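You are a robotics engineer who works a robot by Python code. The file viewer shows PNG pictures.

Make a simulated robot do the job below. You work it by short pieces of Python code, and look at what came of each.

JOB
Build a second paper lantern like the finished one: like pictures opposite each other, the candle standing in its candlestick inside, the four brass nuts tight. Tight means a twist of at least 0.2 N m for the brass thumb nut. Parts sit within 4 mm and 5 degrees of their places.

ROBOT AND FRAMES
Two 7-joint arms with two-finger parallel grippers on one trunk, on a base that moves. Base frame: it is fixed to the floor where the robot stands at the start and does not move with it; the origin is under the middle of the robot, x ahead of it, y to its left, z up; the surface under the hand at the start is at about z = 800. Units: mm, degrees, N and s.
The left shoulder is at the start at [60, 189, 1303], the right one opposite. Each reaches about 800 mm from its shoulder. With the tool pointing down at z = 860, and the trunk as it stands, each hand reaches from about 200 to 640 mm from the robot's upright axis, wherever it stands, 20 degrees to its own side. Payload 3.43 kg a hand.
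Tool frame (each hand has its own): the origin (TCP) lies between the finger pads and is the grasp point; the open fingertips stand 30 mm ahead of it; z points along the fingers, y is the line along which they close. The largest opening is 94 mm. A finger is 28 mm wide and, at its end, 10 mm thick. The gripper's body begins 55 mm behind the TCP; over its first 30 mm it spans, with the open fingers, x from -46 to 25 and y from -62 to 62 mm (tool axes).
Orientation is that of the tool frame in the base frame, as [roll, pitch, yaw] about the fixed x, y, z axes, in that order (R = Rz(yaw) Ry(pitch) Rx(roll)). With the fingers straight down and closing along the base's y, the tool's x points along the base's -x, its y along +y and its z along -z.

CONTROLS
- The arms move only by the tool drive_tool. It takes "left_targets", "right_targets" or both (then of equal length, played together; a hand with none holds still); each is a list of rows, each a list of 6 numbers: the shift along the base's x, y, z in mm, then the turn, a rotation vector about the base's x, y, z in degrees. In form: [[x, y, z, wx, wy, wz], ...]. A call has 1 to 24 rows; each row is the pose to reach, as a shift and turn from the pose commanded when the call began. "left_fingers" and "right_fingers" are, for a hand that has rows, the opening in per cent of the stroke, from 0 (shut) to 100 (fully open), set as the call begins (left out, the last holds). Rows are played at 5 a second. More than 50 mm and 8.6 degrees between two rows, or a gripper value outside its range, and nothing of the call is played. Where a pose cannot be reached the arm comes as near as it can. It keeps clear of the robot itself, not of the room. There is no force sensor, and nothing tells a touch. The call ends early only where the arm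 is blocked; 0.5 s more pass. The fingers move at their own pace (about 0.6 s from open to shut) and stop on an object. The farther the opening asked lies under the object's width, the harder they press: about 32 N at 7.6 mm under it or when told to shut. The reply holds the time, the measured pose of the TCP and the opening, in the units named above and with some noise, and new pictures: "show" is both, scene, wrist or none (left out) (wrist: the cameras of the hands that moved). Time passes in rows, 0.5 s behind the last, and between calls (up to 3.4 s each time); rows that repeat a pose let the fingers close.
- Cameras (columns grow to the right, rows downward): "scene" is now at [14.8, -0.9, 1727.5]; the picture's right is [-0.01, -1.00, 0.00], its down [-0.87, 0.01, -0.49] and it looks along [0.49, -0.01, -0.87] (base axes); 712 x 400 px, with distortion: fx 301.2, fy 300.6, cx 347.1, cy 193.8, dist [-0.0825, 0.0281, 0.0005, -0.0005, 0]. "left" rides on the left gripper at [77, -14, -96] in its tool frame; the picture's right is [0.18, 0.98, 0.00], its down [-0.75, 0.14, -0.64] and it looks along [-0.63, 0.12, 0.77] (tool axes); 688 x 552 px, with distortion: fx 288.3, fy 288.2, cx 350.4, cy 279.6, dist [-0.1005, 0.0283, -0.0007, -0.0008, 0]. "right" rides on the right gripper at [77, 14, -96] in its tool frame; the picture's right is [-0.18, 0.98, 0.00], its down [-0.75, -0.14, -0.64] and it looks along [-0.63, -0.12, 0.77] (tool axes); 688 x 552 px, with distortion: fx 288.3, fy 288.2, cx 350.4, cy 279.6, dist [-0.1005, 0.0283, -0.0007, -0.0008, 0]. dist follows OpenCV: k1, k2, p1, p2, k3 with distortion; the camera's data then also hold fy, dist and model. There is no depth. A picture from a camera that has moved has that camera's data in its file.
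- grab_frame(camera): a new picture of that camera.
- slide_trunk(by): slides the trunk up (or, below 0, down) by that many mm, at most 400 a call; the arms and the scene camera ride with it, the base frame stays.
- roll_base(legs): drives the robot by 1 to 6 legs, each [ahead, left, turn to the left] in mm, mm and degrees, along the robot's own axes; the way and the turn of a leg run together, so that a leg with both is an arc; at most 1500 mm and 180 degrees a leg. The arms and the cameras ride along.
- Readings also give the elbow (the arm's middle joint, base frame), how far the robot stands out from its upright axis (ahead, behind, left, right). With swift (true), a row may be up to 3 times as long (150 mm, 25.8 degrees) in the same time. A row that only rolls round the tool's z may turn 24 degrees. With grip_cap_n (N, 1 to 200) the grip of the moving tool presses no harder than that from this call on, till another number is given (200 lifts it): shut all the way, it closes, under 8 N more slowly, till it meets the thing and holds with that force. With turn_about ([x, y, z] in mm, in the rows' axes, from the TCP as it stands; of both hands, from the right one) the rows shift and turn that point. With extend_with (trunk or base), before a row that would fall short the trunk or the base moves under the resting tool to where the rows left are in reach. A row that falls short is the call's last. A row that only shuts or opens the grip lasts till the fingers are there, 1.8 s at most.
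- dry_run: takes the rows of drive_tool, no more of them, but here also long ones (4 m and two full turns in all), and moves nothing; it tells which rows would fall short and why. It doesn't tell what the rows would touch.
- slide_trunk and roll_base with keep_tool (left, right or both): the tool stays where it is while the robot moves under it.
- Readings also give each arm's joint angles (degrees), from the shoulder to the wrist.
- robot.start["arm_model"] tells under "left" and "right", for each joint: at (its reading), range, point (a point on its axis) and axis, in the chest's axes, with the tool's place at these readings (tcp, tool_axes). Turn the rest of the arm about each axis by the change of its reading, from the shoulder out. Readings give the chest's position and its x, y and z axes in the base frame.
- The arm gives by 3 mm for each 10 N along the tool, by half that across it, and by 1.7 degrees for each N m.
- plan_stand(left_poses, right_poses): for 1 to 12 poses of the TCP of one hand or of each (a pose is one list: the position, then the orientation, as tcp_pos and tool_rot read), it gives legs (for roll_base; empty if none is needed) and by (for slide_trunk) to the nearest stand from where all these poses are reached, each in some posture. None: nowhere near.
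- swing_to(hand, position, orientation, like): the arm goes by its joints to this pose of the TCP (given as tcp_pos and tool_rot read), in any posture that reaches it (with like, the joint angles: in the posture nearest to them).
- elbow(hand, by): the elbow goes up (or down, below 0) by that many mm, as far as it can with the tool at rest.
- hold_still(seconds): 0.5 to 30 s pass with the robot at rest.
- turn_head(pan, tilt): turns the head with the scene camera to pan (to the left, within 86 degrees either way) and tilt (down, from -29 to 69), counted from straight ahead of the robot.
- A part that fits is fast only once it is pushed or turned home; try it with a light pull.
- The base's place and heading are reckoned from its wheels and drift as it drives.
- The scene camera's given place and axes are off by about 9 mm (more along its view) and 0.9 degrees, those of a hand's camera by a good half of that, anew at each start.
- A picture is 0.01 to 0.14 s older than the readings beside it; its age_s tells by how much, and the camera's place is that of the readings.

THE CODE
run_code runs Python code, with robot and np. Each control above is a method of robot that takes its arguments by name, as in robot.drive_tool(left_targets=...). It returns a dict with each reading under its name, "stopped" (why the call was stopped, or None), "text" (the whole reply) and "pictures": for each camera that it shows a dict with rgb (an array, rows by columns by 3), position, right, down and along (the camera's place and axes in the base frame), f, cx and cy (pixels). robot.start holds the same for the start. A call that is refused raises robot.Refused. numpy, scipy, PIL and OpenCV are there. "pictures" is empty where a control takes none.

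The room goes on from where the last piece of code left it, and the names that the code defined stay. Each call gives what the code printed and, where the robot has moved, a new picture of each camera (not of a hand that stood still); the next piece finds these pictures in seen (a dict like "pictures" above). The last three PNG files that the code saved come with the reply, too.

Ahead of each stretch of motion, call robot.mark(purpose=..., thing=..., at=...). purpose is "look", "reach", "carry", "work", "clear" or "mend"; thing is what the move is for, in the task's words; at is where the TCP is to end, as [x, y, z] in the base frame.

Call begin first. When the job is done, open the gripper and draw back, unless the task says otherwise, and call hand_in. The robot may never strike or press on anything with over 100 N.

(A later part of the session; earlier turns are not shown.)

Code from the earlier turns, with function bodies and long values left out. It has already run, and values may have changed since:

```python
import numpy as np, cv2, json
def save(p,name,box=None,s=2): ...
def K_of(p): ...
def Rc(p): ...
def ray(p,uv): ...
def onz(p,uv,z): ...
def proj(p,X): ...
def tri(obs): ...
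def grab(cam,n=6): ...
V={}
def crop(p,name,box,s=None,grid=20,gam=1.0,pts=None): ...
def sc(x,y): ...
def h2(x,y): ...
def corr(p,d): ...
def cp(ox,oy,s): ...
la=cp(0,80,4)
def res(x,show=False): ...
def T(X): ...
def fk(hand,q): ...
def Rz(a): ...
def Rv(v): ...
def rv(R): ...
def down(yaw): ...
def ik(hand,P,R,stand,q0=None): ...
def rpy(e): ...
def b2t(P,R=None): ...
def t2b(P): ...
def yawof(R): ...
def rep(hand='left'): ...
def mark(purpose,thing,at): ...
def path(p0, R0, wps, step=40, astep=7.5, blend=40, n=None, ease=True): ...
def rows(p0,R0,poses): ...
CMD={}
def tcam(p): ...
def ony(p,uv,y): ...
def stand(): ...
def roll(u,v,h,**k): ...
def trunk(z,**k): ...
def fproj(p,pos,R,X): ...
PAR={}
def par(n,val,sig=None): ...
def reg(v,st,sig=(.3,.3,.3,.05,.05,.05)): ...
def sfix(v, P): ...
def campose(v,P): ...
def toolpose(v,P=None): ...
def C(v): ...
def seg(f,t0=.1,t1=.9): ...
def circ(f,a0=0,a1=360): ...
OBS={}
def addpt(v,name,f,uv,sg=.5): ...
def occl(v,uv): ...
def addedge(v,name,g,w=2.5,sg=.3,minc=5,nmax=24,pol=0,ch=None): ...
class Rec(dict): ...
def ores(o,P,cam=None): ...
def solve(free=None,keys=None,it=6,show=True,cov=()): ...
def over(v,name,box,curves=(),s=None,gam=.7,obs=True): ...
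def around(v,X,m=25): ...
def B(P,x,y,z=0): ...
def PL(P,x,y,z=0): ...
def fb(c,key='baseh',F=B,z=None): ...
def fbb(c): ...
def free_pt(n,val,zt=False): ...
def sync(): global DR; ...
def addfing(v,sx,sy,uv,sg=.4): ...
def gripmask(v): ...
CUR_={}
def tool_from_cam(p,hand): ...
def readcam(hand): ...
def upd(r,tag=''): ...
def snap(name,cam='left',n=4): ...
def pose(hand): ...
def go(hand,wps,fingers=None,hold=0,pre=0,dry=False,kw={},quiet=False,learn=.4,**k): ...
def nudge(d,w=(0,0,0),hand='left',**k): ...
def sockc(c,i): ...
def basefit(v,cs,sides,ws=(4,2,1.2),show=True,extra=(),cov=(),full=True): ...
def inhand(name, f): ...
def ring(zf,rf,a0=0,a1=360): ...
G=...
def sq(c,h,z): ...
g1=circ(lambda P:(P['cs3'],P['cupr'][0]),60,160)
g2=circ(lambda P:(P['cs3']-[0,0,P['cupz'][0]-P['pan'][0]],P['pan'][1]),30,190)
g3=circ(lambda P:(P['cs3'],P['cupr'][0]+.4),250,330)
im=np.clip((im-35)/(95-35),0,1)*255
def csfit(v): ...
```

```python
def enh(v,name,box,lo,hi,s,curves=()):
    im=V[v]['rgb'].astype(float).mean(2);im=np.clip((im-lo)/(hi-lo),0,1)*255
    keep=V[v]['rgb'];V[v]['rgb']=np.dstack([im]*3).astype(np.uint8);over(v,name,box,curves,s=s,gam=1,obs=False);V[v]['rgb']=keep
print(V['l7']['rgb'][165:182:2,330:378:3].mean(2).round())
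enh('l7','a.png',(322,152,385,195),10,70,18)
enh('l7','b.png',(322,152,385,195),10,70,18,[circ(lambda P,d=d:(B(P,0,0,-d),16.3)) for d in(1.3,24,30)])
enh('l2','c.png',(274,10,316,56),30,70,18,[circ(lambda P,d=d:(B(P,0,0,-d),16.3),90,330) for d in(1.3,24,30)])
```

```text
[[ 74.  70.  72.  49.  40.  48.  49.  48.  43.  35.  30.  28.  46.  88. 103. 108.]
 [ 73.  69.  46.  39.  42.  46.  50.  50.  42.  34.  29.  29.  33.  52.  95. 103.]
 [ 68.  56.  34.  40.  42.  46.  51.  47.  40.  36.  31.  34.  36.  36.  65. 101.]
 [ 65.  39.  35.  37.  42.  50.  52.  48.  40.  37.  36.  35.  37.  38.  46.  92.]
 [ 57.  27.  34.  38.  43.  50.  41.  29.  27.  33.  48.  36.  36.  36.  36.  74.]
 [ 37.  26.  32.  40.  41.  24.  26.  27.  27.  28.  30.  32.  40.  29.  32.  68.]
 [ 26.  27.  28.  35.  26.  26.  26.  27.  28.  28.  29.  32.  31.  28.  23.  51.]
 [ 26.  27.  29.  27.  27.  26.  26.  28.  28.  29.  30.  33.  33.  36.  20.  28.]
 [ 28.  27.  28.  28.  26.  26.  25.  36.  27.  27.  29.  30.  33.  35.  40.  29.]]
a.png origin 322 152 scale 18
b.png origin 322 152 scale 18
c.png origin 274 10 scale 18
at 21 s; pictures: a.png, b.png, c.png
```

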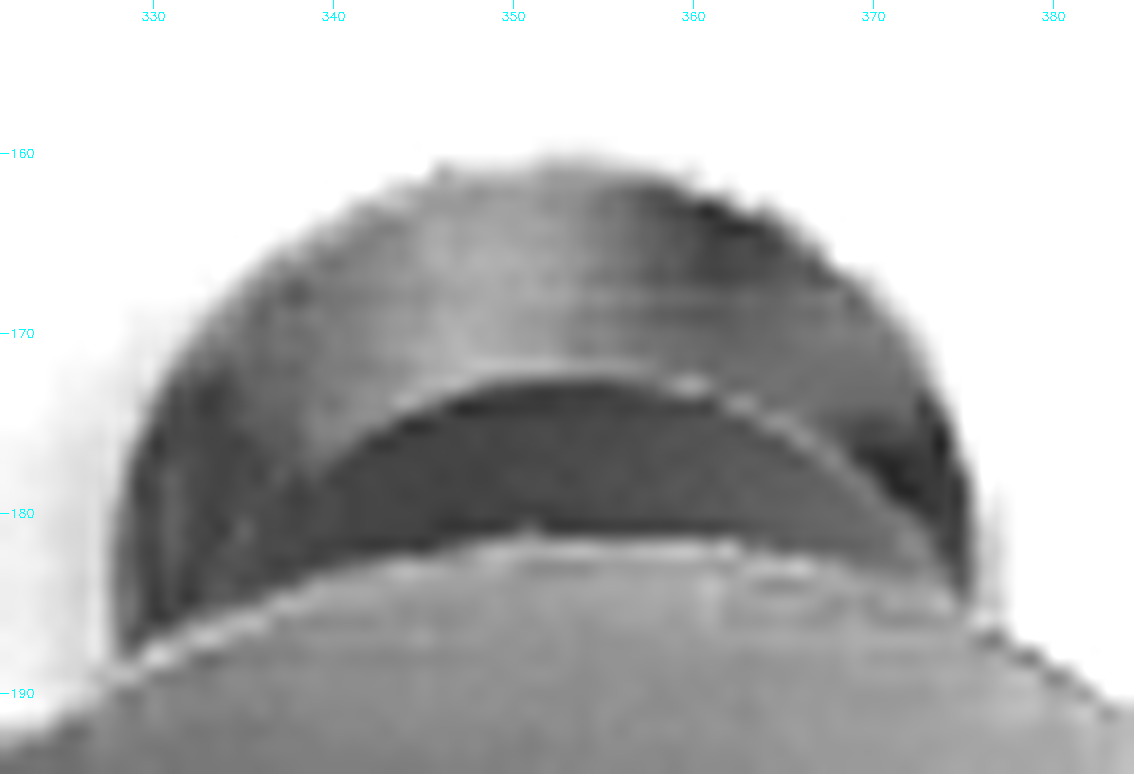

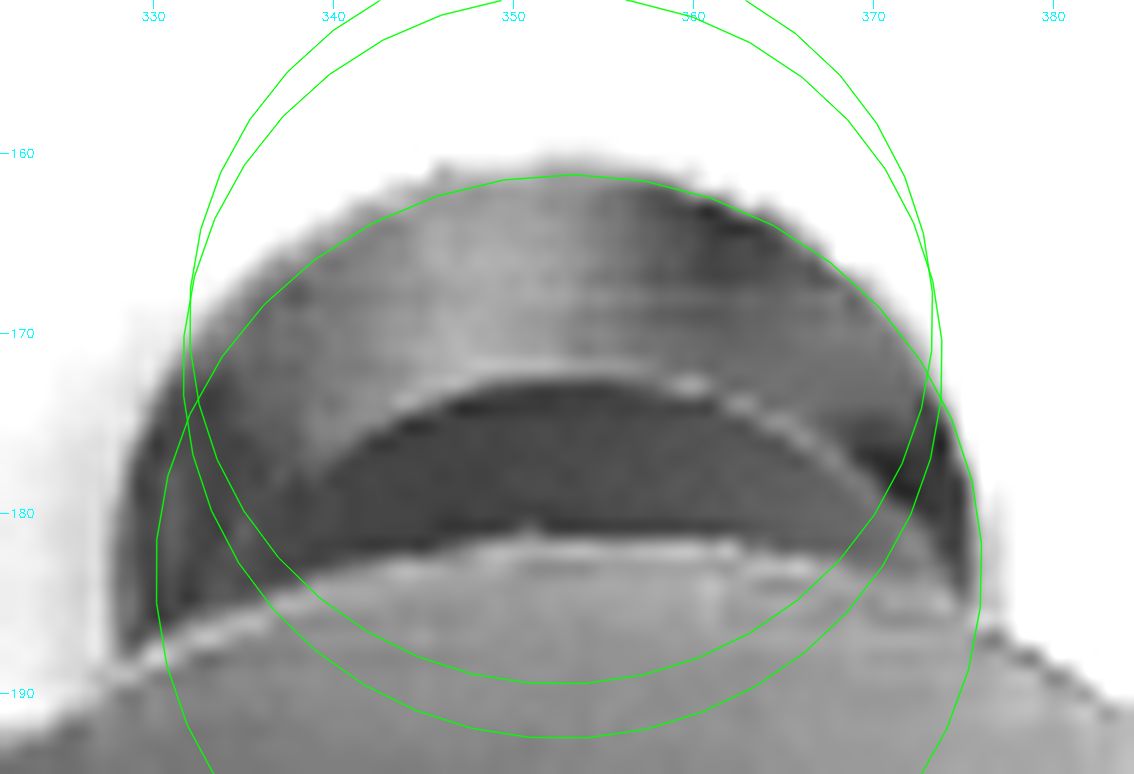

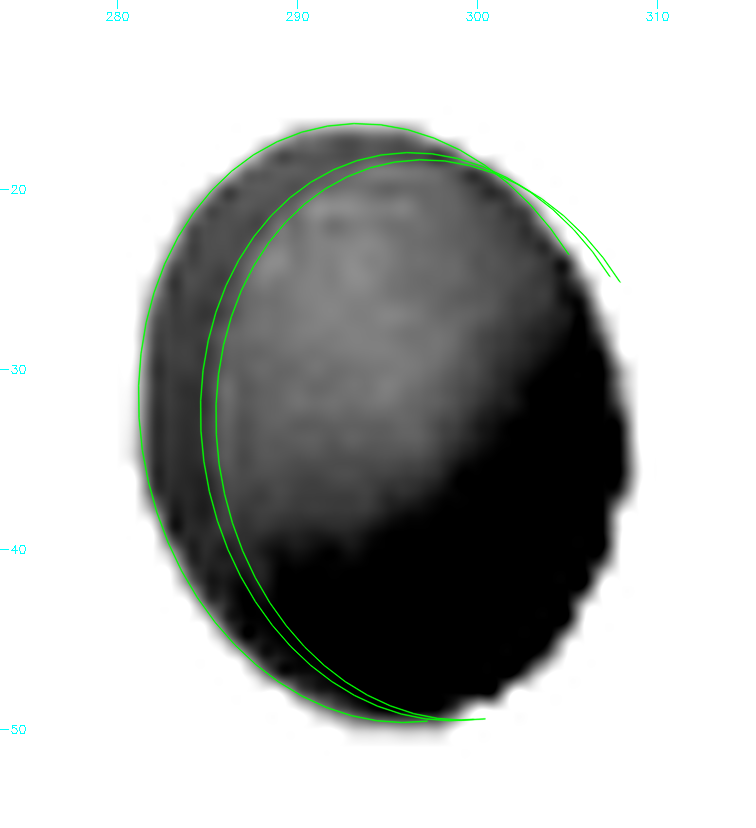

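```python
cyl=[circ(lambda P,z=z:(np.r_[P['cup'][:2],P['tabz'][0]+z],16.)) for z in(0,12,24,36)]
over('l1','b.png',(0,205,65,250),cyl+[CUR_['pan']],s=14,gam=.4,obs=False)
nudge([0,0,-6],step=2.5,ease=False)
snap('l11');csfit('l11')
```

```text
b.png origin 0 205 scale 14
left t=21.8 pos [ 368.22 -517.64  887.54] yaw -69.89 zaxis [ 0.4  -0.36] w 28.1 q [-21.2, 36.6, 46.8, 95.1, -11.6, 1.1, 8.1] chest z 1249.2
   off cmd [-0.84 -0.88 12.88] [-0.34 -0.3   0.16]
tool [ 370.17 -516.72  887.77] cmd [ 369.06 -516.76  874.66] cup [ 369.9  -516.88  876.51] peg depth 23.693998052090706
a.png origin 290 165 scale 5
at 22 s; pictures: scene, b.png, a.png
```

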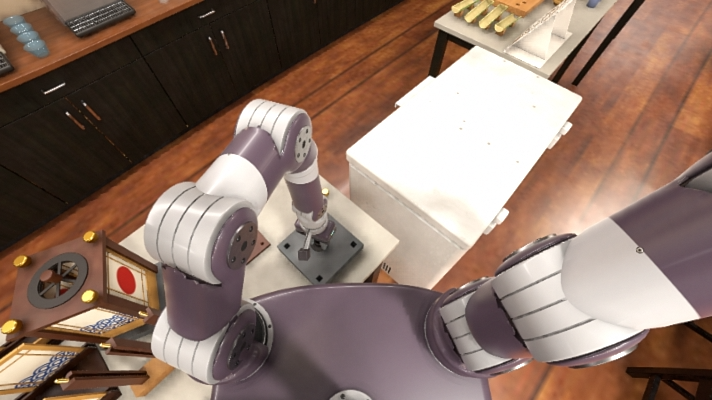

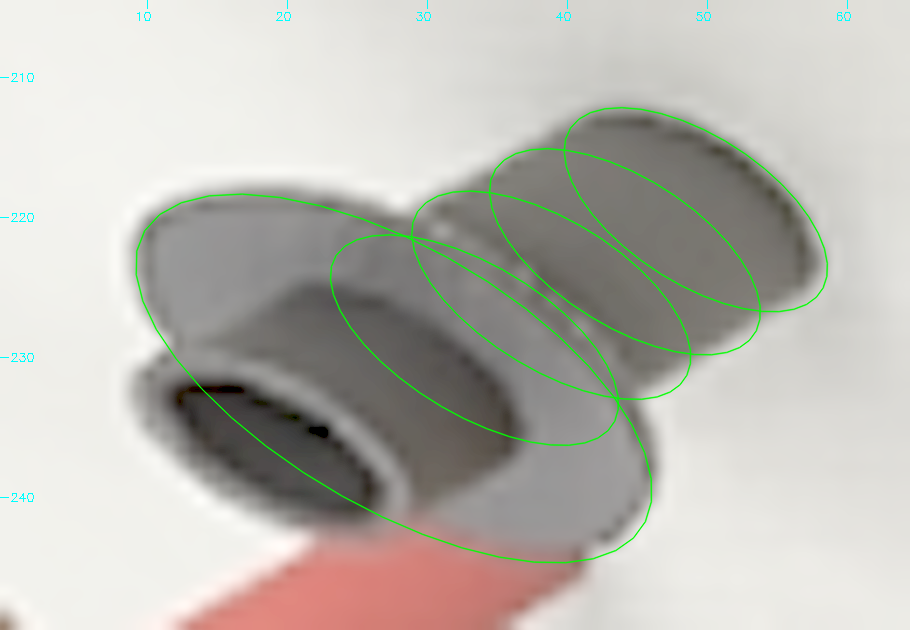

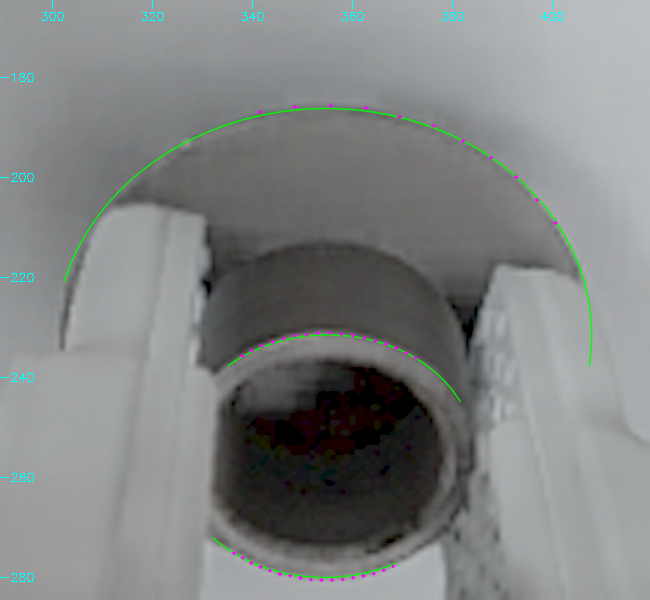

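```python
over('l3','a.png',(110,0,175,65),sq('FR',7.3,-24)+sq('FR',7.3,-30),s=12,gam=.4,obs=False)
over('l9','b.png',(265,0,335,50),sq('NL',7.3,-24)+sq('NL',7.3,-30)+sq('NL',7.3,-1.25),s=12,gam=.4,obs=False)
crop(V['l3'],'c.png',(110,0,175,65),12,gam=.4,grid=10)
```

```text
a.png origin 110 0 scale 12
b.png origin 265 0 scale 12
c.png origin 110 0 scale 12
at 22 s; pictures: a.png, b.png, c.png
```

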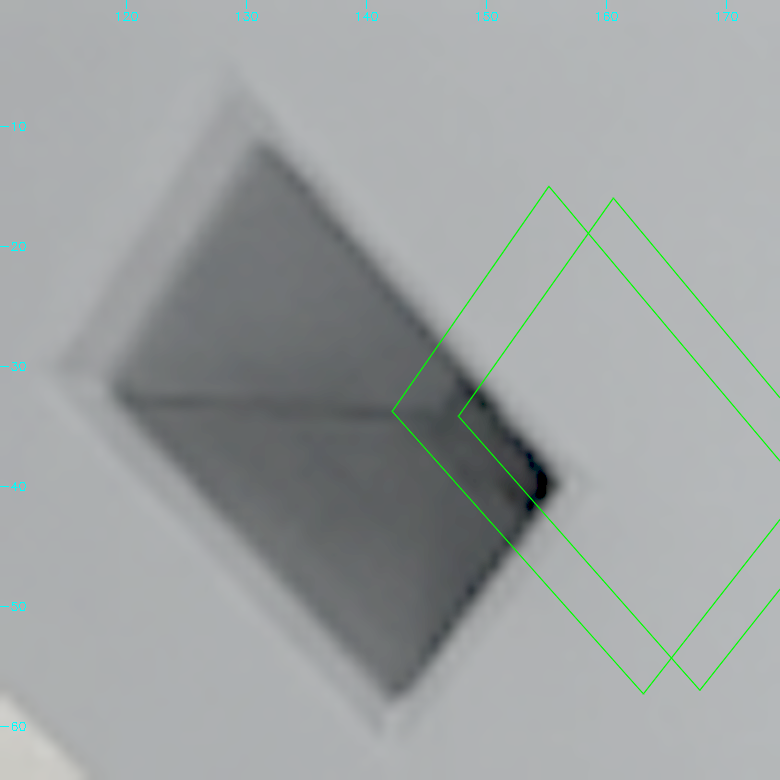

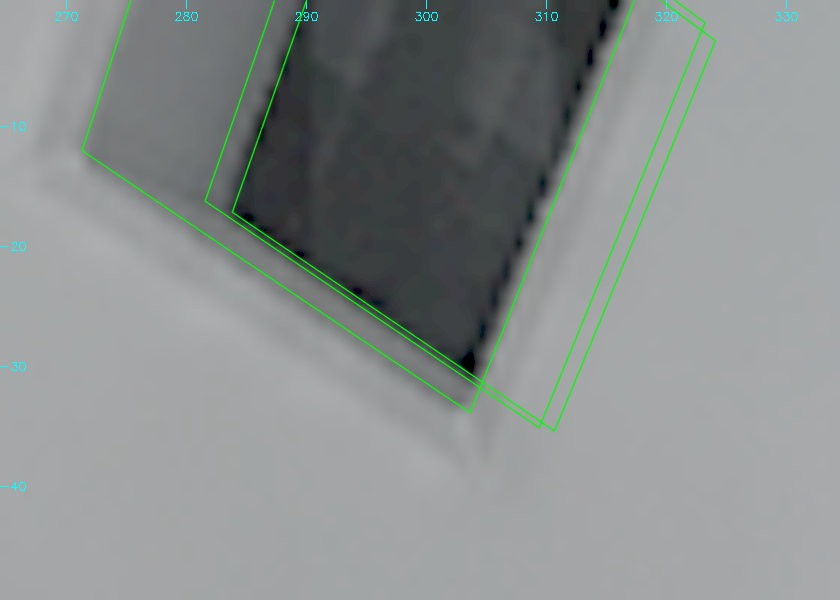

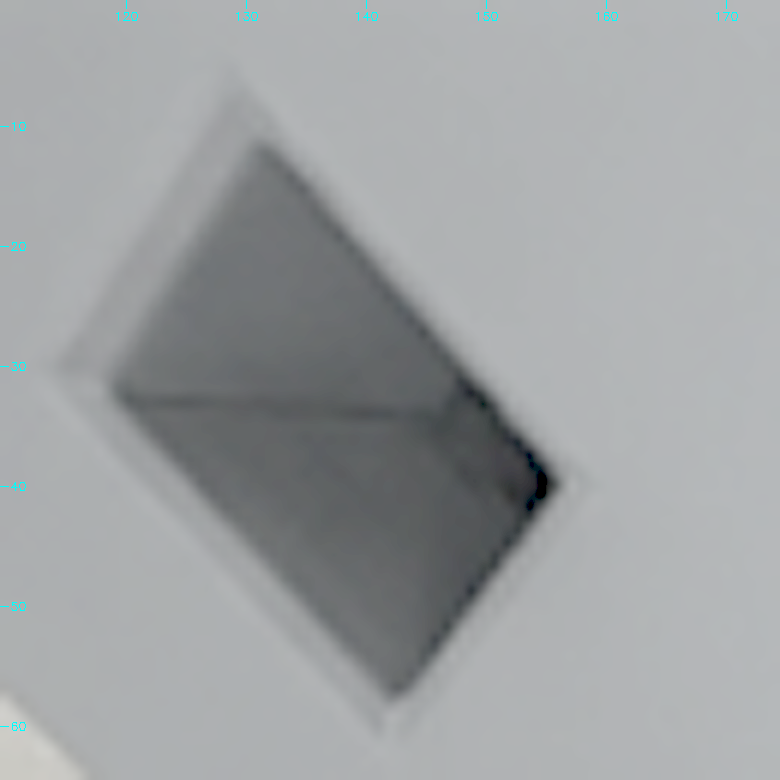

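```python
nudge([0.6,0,17.5],step=5,ease=False)
snap('l12');csfit('l12')
```

```text
left t=23.5 pos [ 369.09 -515.83  891.92] yaw -70.09 zaxis [0.24 0.04] w 28.1 q [-21.1, 35.6, 46.2, 96.6, -11.1, 1.4, 7.2] chest z 1249.8
   off cmd [-0.57  0.93 -0.23] [ 0.06 -0.13 -0.05]
tool [ 370.69 -515.83  892.75] cmd [ 369.66 -516.76  892.16] cup [ 370.47 -516.16  881.01] peg depth 19.192827181397206
a.png origin 290 165 scale 5
at 24 s; pictures: scene, left, a.png
```

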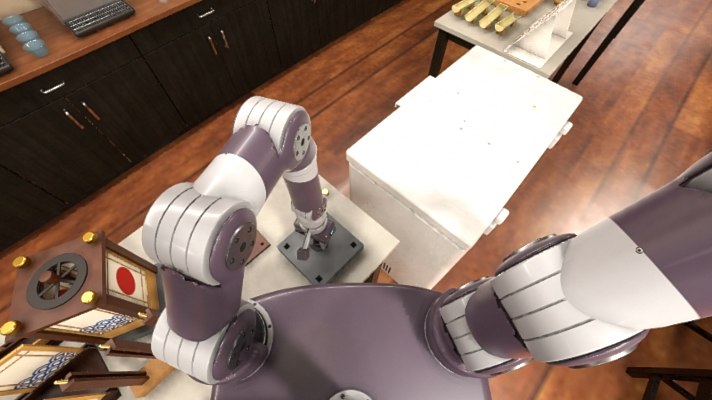

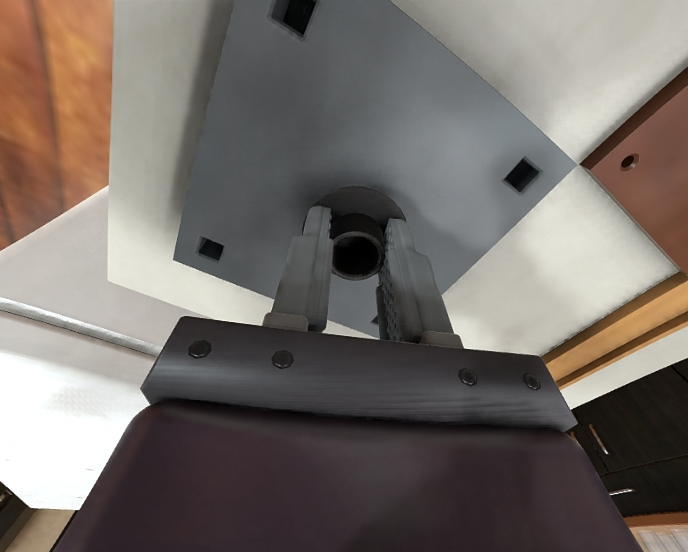

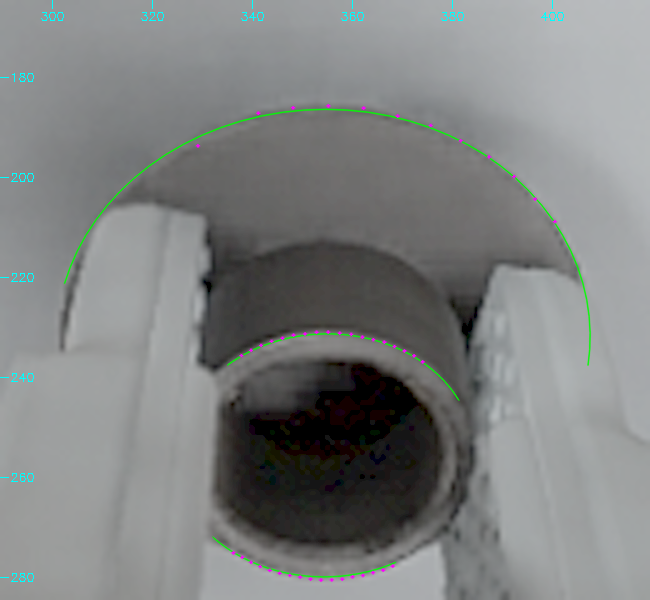

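```python
p,R=CMD['left']
go('left',[(p+[0.6,-1.2,-2],Rz(4)@R),(p+[0.6,-1.2,-9],Rz(20)@R)],step=3,astep=5,blend=0,learn=0)
snap('l13');csfit('l13')
```

```text
left t=25.0 pos [ 369.13 -517.88  886.96] yaw -50.24 zaxis [0.07 0.01] w 27.9 q [-20.9, 36.2, 47.4, 94.5, -1.8, 1.9, 17.6] chest z 1249.6
   off cmd [-1.13  0.09  3.8 ] [-0.01  0.04 -0.19]
tool [ 370.69 -516.68  887.81] cmd [ 370.26 -517.96  883.16] cup [ 370.4  -517.05  876.1 ] peg depth 24.104493422984433
a.png origin 290 165 scale 5
at 25 s; pictures: scene, left, a.png
```

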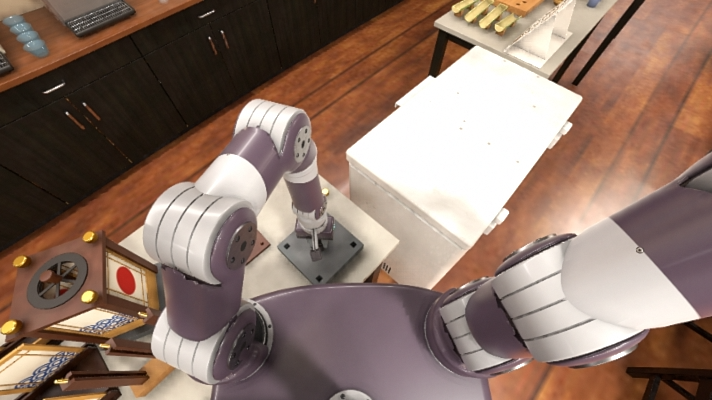

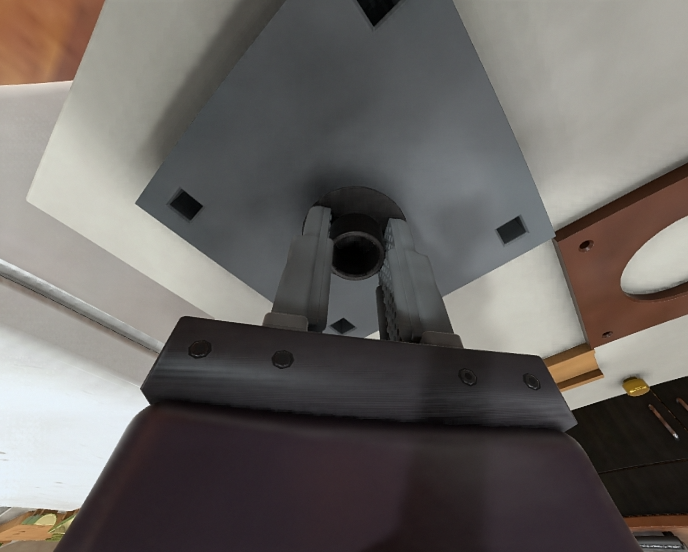

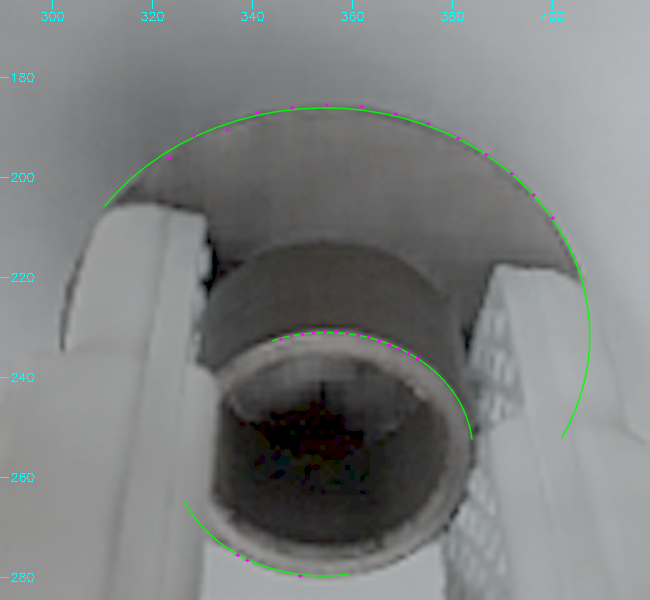

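```python
p,R=CMD['left'];sync();p,R=CMD['left'];c=PAR['ctop'].copy();print(c)
mark('clear','candlestick',p+[0,0,50])
go('left',[(p+[0,0,4],R)],fingers=55,n=1,hold=1,learn=0,quiet=True)
mark('reach','candle',[c[0],c[1],c[2]-5])
go('left',[(p+[0,0,65],R),([c[0],c[1],c[2]+52],down(-45))],step=40,blend=25)
snap('l14')
for w in(4,1.5):
    for k in['ctopc','cbot','pFRFL','pNRFR']: addedge('l14',k,CUR_[k],w=w)
    solve(show=['l14'],it=3,cov=['ctop','candr','tabz'])
over('l14','a.png',(280,150,440,300),[CUR_['ctopc']],s=5)
```

```text
[ 633.91 -611.34  880.24]
left t=28.8 pos [ 634.01 -610.73  930.8 ] yaw -45.29 zaxis [0.41 0.12] w 52.0 q [1.2, 67.2, 16.2, 49.4, -0.5, 46.9, -1.1] chest z 1249.6
   off cmd [ 0.1   0.61 -1.44] [ 0.12 -0.41 -0.29]
l14 48 mad 0.12 [-0.15  0.3  -0.47 -0.03  0.01  0.03] []
ctop [ 634.53 -611.23  880.22] +- [0.91 0.92 0.82]
candr [10.84] +- [0.08]
tabz [802.05] +- [0.84]
l14 47 mad 0.14 [-0.17  0.33 -0.5  -0.04 -0.    0.03] []
ctop [ 634.51 -611.23  880.32] +- [0.91 0.92 0.82]
candr [10.8] +- [0.08]
tabz [802.03] +- [0.84]
a.png origin 280 150 scale 5
at 29 s; pictures: scene, left, a.png
```

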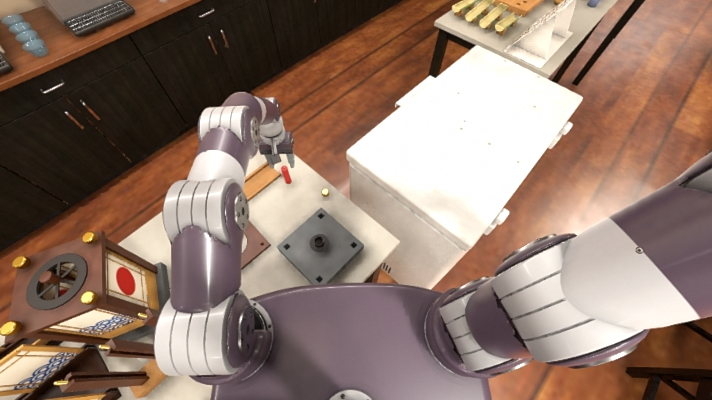

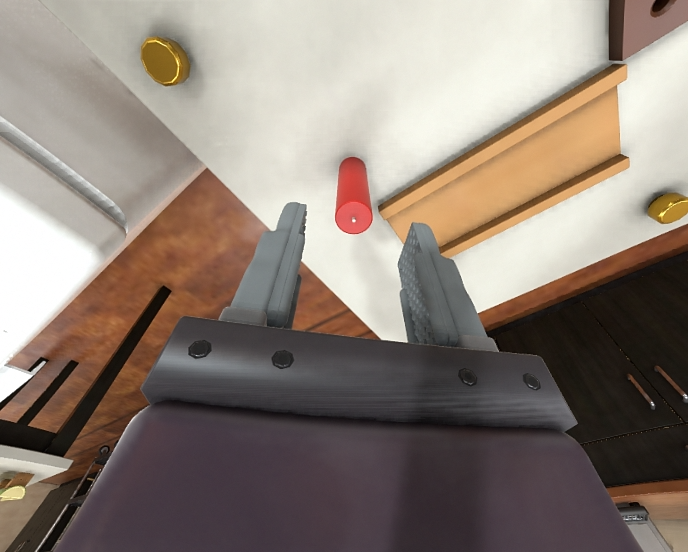

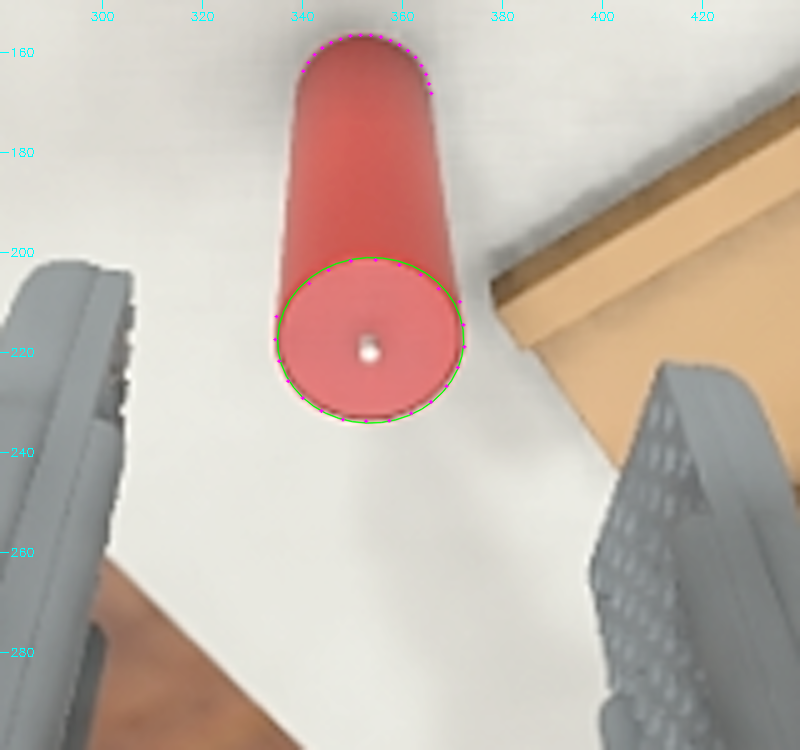

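```python
def corr_to(v,target):   # commanded pose that puts the tool, as fitted in view v, at target
    p,R=toolpose(v);return CMD['left'][0]+(np.array(target)-p)
sync();c=PAR['ctop']
go('left',[(corr_to('l14',[c[0],c[1],c[2]+2]),down(-45))],step=25,learn=0)
snap('l15');over('l15','a.png',(280,150,440,330),[CUR_['ctopc'],CUR_['cbot']],s=4)
```

```text
left t=30.0 pos [ 636.14 -612.56  884.03] yaw -44.72 zaxis [-0.22  0.02] w 52.0 q [1.3, 76.6, 14.0, 42.8, 0.0, 46.6, -1.0] chest z 1249.6
   off cmd [ 1.04 -0.99  0.52] [0.02 0.22 0.28]
a.png origin 280 150 scale 4
at 30 s; pictures: scene, left, a.png
```

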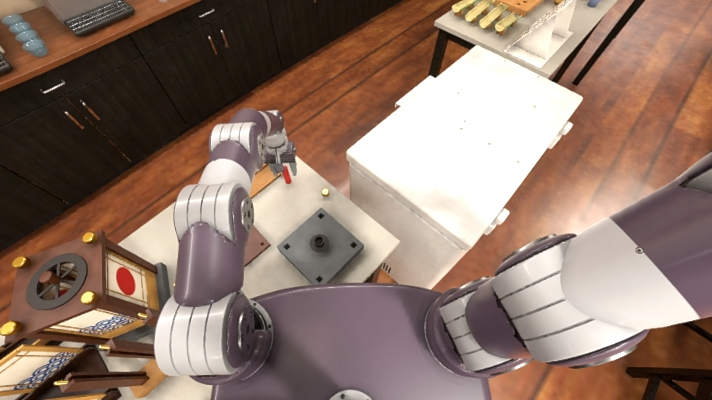

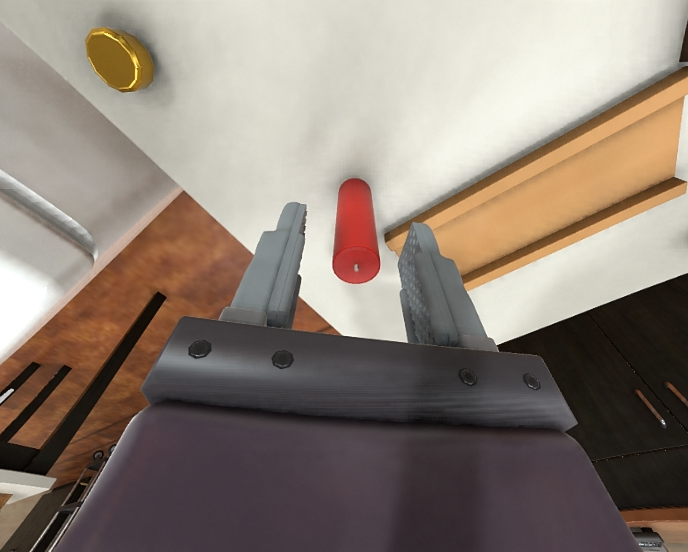

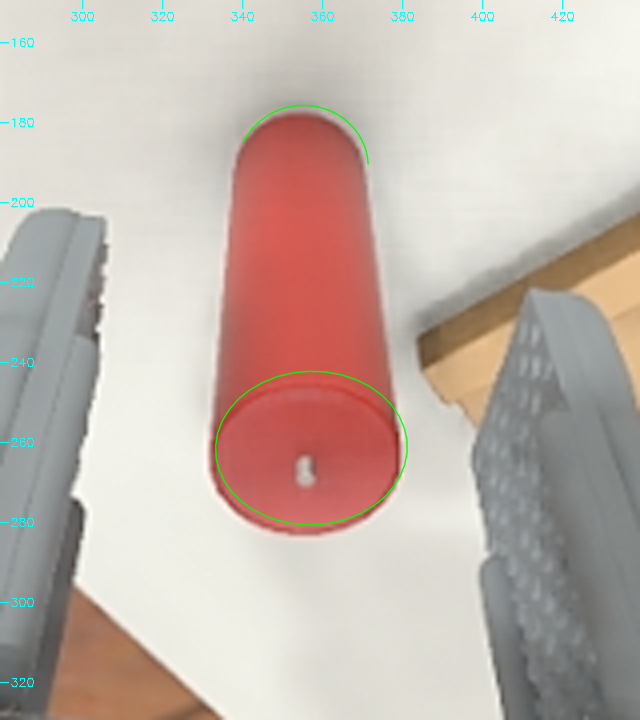

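```python
for w in(4,1.5):
    for k in['ctopc','cbot']: addedge('l15',k,CUR_[k],w=w)
    solve(show=['l15'],it=2,cov=['ctop','candr'])
sync();p,R=toolpose('l15');ihc=R.T@(PAR['ctop']-p);Lc=PAR['ctop'][2]-PAR['tabz'][0];print(p,ihc,Lc,CMD['left'][0])
pc=CMD['left'][0];h=np.array([370.7,-517.2,876.3]);zt=h[2]+10+Lc+ihc[2]
mark('carry','candle',[h[0],h[1],zt-26])
go('left',[],fingers=0,hold=1,kw=dict(grip_cap_n=15),learn=0)
go('left',[(pc+[-3,3,35],down(-45)),([520,-570,zt+14],down(-50)),([h[0]+20,h[1]-5,zt+14],down(-58)),([h[0],h[1],zt],down(-60))],step=36,blend=20)
snap('l16');basefit('l16',['NL','NR','FL'],['bNLNR','bNRFR','bFRFL','bFLNL','pNLNR','pNRFR'],cov=['cal_left','base','basez'])
crop(V['l16'],'a.png',(300,140,410,300),6,gam=.5,grid=10)
```

```text
l15 42 mad 0.09 [-0.5   0.77 -0.71  0.02 -0.    0.  ] []
ctop [ 634.37 -611.6   880.4 ] +- [0.86 0.87 0.78]
candr [10.85] +- [0.06]
l15 44 mad 0.10 [-0.49  0.83 -0.89 -0.02 -0.02 -0.  ] []
ctop [ 634.28 -611.56  880.61] +- [0.86 0.87 0.78]
candr [10.78] +- [0.06]
[ 635.18 -612.3   883.58] [ 1.16 -0.1   2.98] 78.39928794419825 [ 634.88 -611.68  883.51]
left t=32.1 pos [ 635.5  -612.87  883.77] yaw -44.65 zaxis [-0.02  0.28] w 21.6 q [1.3, 76.8, 13.8, 42.6, -0.3, 46.9, -0.8] chest z 1249.6
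   off cmd [ 0.62 -1.19  0.26] [0.28 0.02 0.34]
left t=34.7 pos [ 370.87 -518.12  968.24] yaw -60.07 zaxis [ 0.04 -0.01] w 20.9 q [-21.2, 20.5, 45.0, 103.8, -0.1, 10.7, 6.3] chest z 1248.0
   off cmd [ 0.17 -0.92  0.56] [-0.01 -0.04 -0.07]
l16 166 mad 0.16 [ 0.4  -0.33  0.69 -0.07  0.05  0.08] []
cal_left [-2.47  0.24 -4.19 -0.59 -0.25  0.21] +- [0.15 0.34 0.81 0.04 0.05 0.05]
base [ 371.28 -517.69    0.06] +- [0.73 0.74 0.12]
basez [835.57] +- [0.81]
a.png origin 300 140 scale 6
at 35 s; pictures: scene, left, a.png
```

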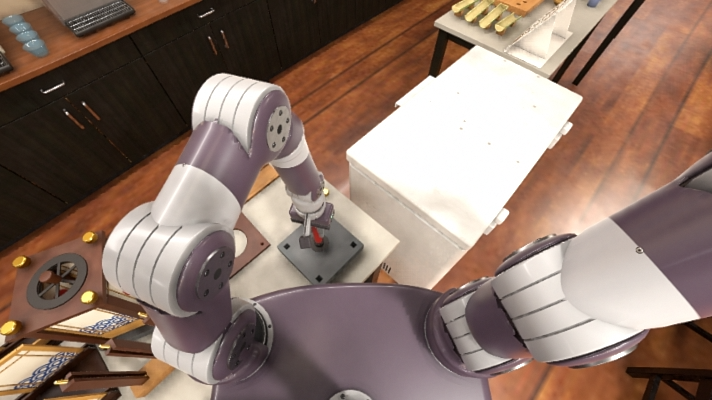

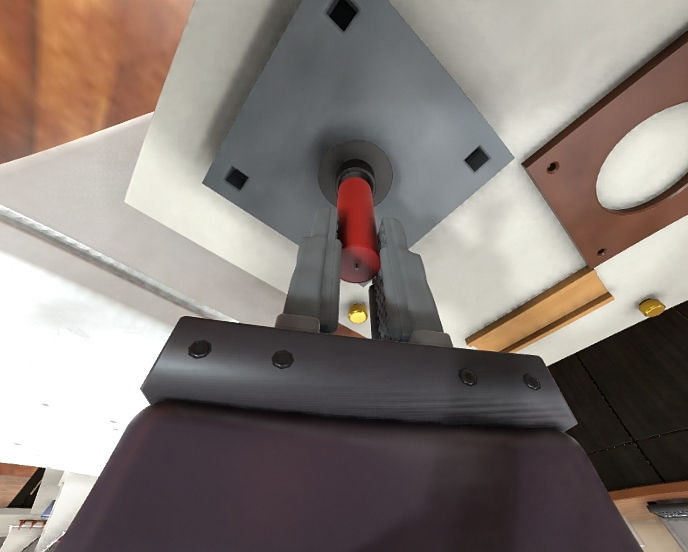

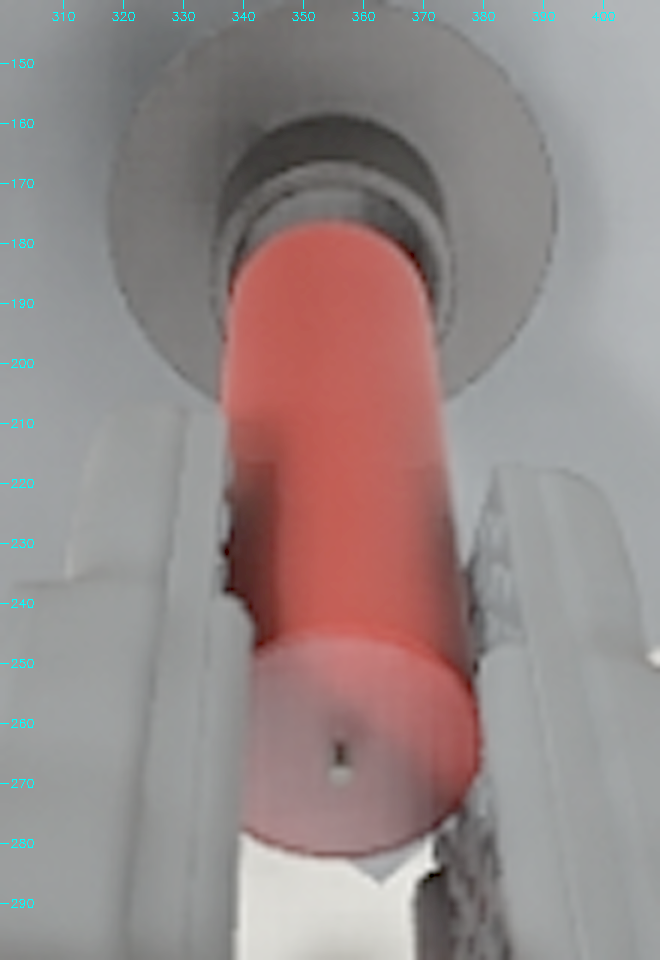

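```python
par('ih_ca',[ihc[0],0,ihc[2],0,0,0],[2,1,.05,.5,2,.01])
G={'ib':inhand('ih_ca',ring(lambda P:Lc,lambda P:P['candr'][0],-75,55)),'it':inhand('ih_ca',ring(lambda P:0,lambda P:P['candr'][0],130,215))}
par('cs3',[370.7,-517.2,876.3],[2,2,.3])
g1=circ(lambda P:(P['cs3'],P['cupr'][0]),60,190);g2=circ(lambda P:(P['cs3']-[0,0,P['cupz'][0]-P['pan'][0]],P['pan'][1]),0,240)
for w in(3,1.2):
    for k,g in G.items(): addedge('l16',k,g,w=w,minc=2)
    addedge('l16','c1',g1,w=w,minc=2,pol=0);addedge('l16','c2',g2,w=w,minc=2)
    solve(free=lambda q:q in('ih_ca','cs3'),keys=lambda k:k[0]=='l16',cov=['ih_ca','cs3'])
p,R=toolpose('l16');a=PAR['ih_ca'];pb=p+R@(a[:3]+Rv(a[3:])@[0,0,Lc]);print('candle bottom',pb,'axis',np.degrees((R@Rv(a[3:]))[:2,2]))
over('l16','a.png',(305,130,405,290),list(G.values())+[g1,g2,circ(lambda P:(P['cs3'],11.5)),circ(lambda P:(np.r_[pb[:2],P['cs3'][2]],10.8))],s=6,gam=.5)
for k in list(OBS):
    if k[1] in('c1','c2') or k[1] in G: del OBS[k]
```

```text
l16 238 mad 0.16 [ 0.4  -0.33  0.69 -0.07  0.05  0.08] []
ih_ca [1.67 0.01 2.98 0.06 0.02 0.  ] +- [0.11 0.36 0.05 0.28 0.11 0.01]
cs3 [ 371.09 -517.2   876.31] +- [0.11 0.12 0.28]
l16 239 mad 0.16 [ 0.4  -0.33  0.69 -0.07  0.05  0.08] []
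ih_ca [1.66 0.02 2.98 0.06 0.03 0.  ] +- [0.11 0.33 0.05 0.26 0.12 0.01]
cs3 [ 371.09 -517.23  876.31] +- [0.11 0.11 0.28]
candle bottom [ 370.08 -517.05  887.26] axis [-0.1  -0.11]
a.png origin 305 130 scale 6
at 35 s; pictures: a.png
```

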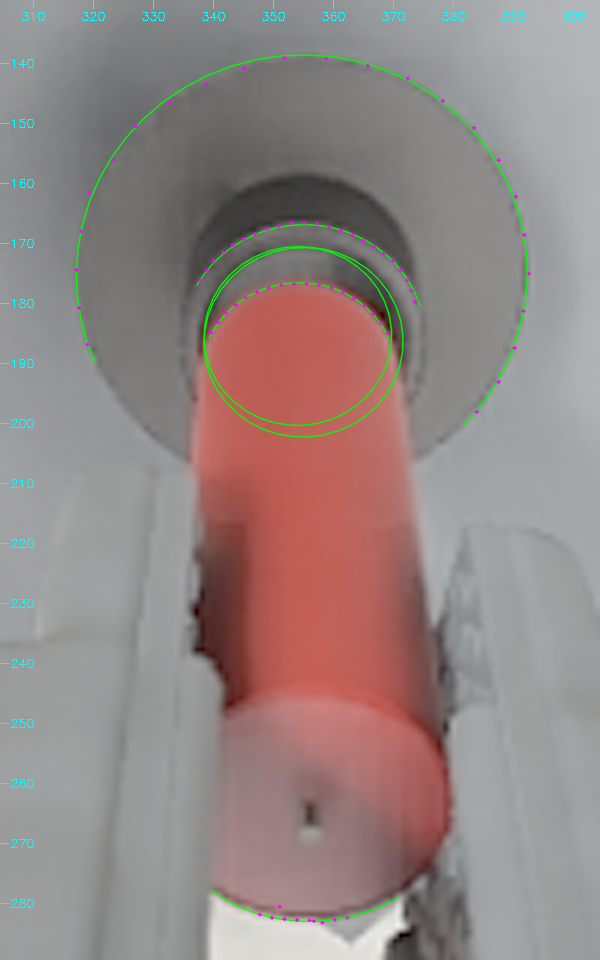

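```python
p,R=CMD['left'];d=np.array([1.0,-0.2,0])
go('left',[(p+d+[0,0,-7],R),(p+d+[0,0,-31],R)],step=7,blend=2,learn=0)
snap('l17');basefit('l17',['NL','NR','FL'],['bNLNR','bNRFR','bFRFL','bFLNL','pNLNR','pNRFR'],full=False)
par('ca2',[371,-517.2,939.],[.4,.4,5]);gc=circ(lambda P:(P['ca2'],P['candr'][0]),255,345);gc2=circ(lambda P:(P['ca2'],P['candr'][0]),70,170)
for w in(4,1.2):
    addedge('l17','c1',gc,w=w,minc=2);addedge('l17','c2',gc2,w=w,minc=2);solve(free=lambda q:q=='ca2',keys=lambda k:k[0]=='l17',show=False)
print('tool',toolpose('l17')[0],'candle top',PAR['ca2'],'bottom',PAR['ca2'][2]-Lc)
over('l17','a.png',(305,140,405,300),[gc,gc2,g1,g2],s=5,gam=.5);OBS.pop(('l17','c1'),0);OBS.pop(('l17','c2'),0);
```

```text
left t=36.2 pos [ 371.79 -517.96  941.22] yaw -60.00 zaxis [ 0.05 -0.25] w 20.9 q [-20.8, 25.4, 46.7, 100.4, 0.8, 7.3, 5.1] chest z 1249.4
   off cmd [ 0.02 -0.19  4.32] [-0.25 -0.03  0.03]
l17 162 mad 0.16 [-0.19  0.43 -0.77  0.01  0.02  0.02] []
tool [ 371.64 -518.33  940.66] candle top [ 371.11 -517.34  937.56] bottom 859.1603077646108
a.png origin 305 140 scale 5
at 36 s; pictures: scene, left, a.png
```

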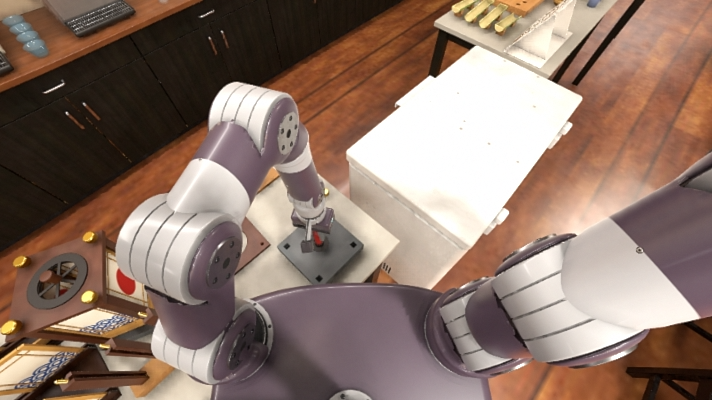

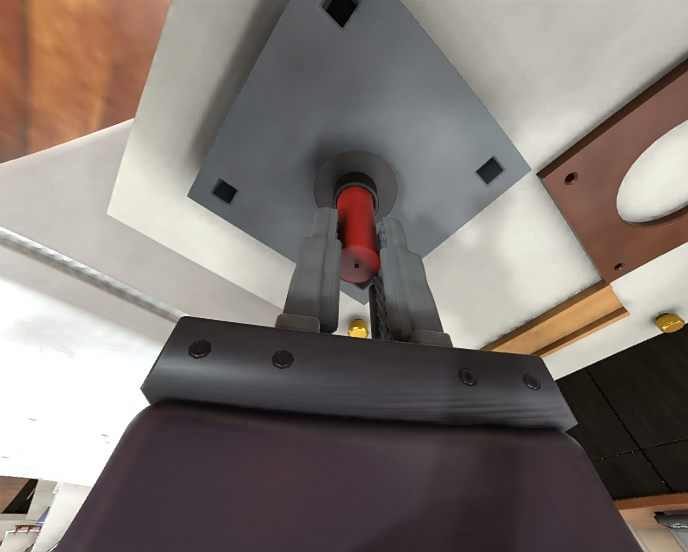

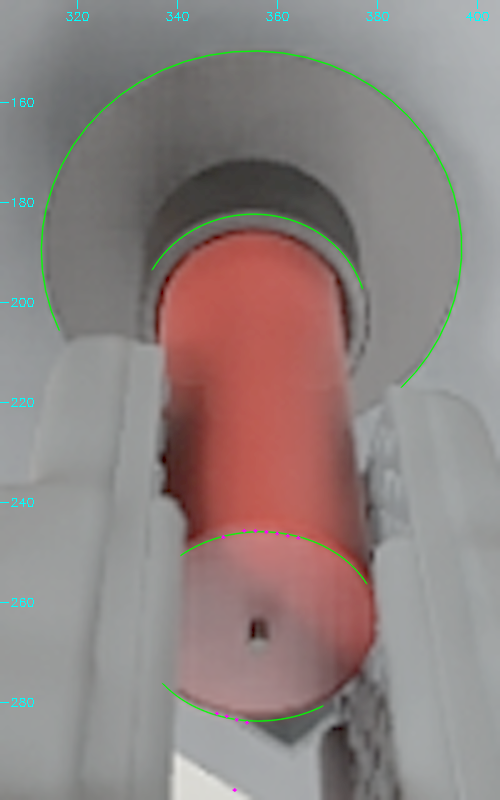

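```python
for v in('l0','l1'):
    print(v)
for z in(1055,1060,1065):
    print(z,onz(C('l0'),[la(1090,379),la(1241,371),la(1264,510),la(1217,510),la(1208,478),la(1102,420),la(1146,424),la(1112,474)],z)[:,:2].round(1).tolist())
    print(z,onz(C('l0'),[la(560,421),la(607,414),la(628,452),la(659,409),la(700,409),la(721,456),la(680,460),la(700,499),la(741,499),la(757,540),la(590,500)],z)[:,:2].round(1).tolist())
print(PAR['stud1'],PAR['stud2'],PAR['stud3'],PAR['stud4'])
crop(V['l0'],'a.png',(125,165,205,230),14,gam=.6,grid=10)
crop(V['l1'],'b.png',(170,95,345,195),7,gam=.6,grid=10)
crop(V['l0'],'c.png',(180,95,345,140),8,gam=.6,grid=10)
```

```text
l0
l1
1055 [[429.1, 16.4], [429.4, 39.3], [452.2, 39.8], [451.7, 32.3], [446.1, 31.7], [435.6, 16.8], [436.7, 23.5], [444.5, 16.5]]
1055 [[428.7, -70.5], [428.3, -62.1], [434.7, -61.6], [428.2, -53.1], [428.8, -46.4], [436.7, -46.2], [436.8, -53.4], [443.7, -53.0], [444.2, -46.0], [451.7, -46.2], [442.3, -72.3]]
1060 [[427.3, 17.9], [427.6, 40.1], [449.8, 40.6], [449.3, 33.3], [443.9, 32.7], [433.6, 18.3], [434.7, 24.8], [442.3, 18.0]]
1060 [[427.0, -66.5], [426.5, -58.3], [432.8, -57.8], [426.5, -49.6], [427.1, -43.0], [434.7, -42.9], [434.8, -49.9], [441.5, -49.5], [442.0, -42.6], [449.3, -42.9], [440.2, -68.2]]
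1065 [[425.6, 19.3], [425.9, 40.9], [447.3, 41.4], [446.9, 34.3], [441.7, 33.8], [431.7, 19.8], [432.7, 26.1], [440.1, 19.5]]
1065 [[425.2, -62.4], [424.8, -54.5], [430.9, -54.0], [424.8, -46.0], [425.3, -39.7], [432.7, -39.6], [432.8, -46.3], [439.3, -46.0], [439.8, -39.3], [446.9, -39.6], [438.0, -64.1]]
[ 433.51   31.93 1093.42] [ 434.84  -48.43 1089.6 ] [ 434.32 -127.33 1090.32] [ 437.77 -208.18 1087.83]
a.png origin 125 165 scale 14
b.png origin 170 95 scale 7
c.png origin 180 95 scale 8
at 36 s; pictures: a.png, b.png, c.png
```

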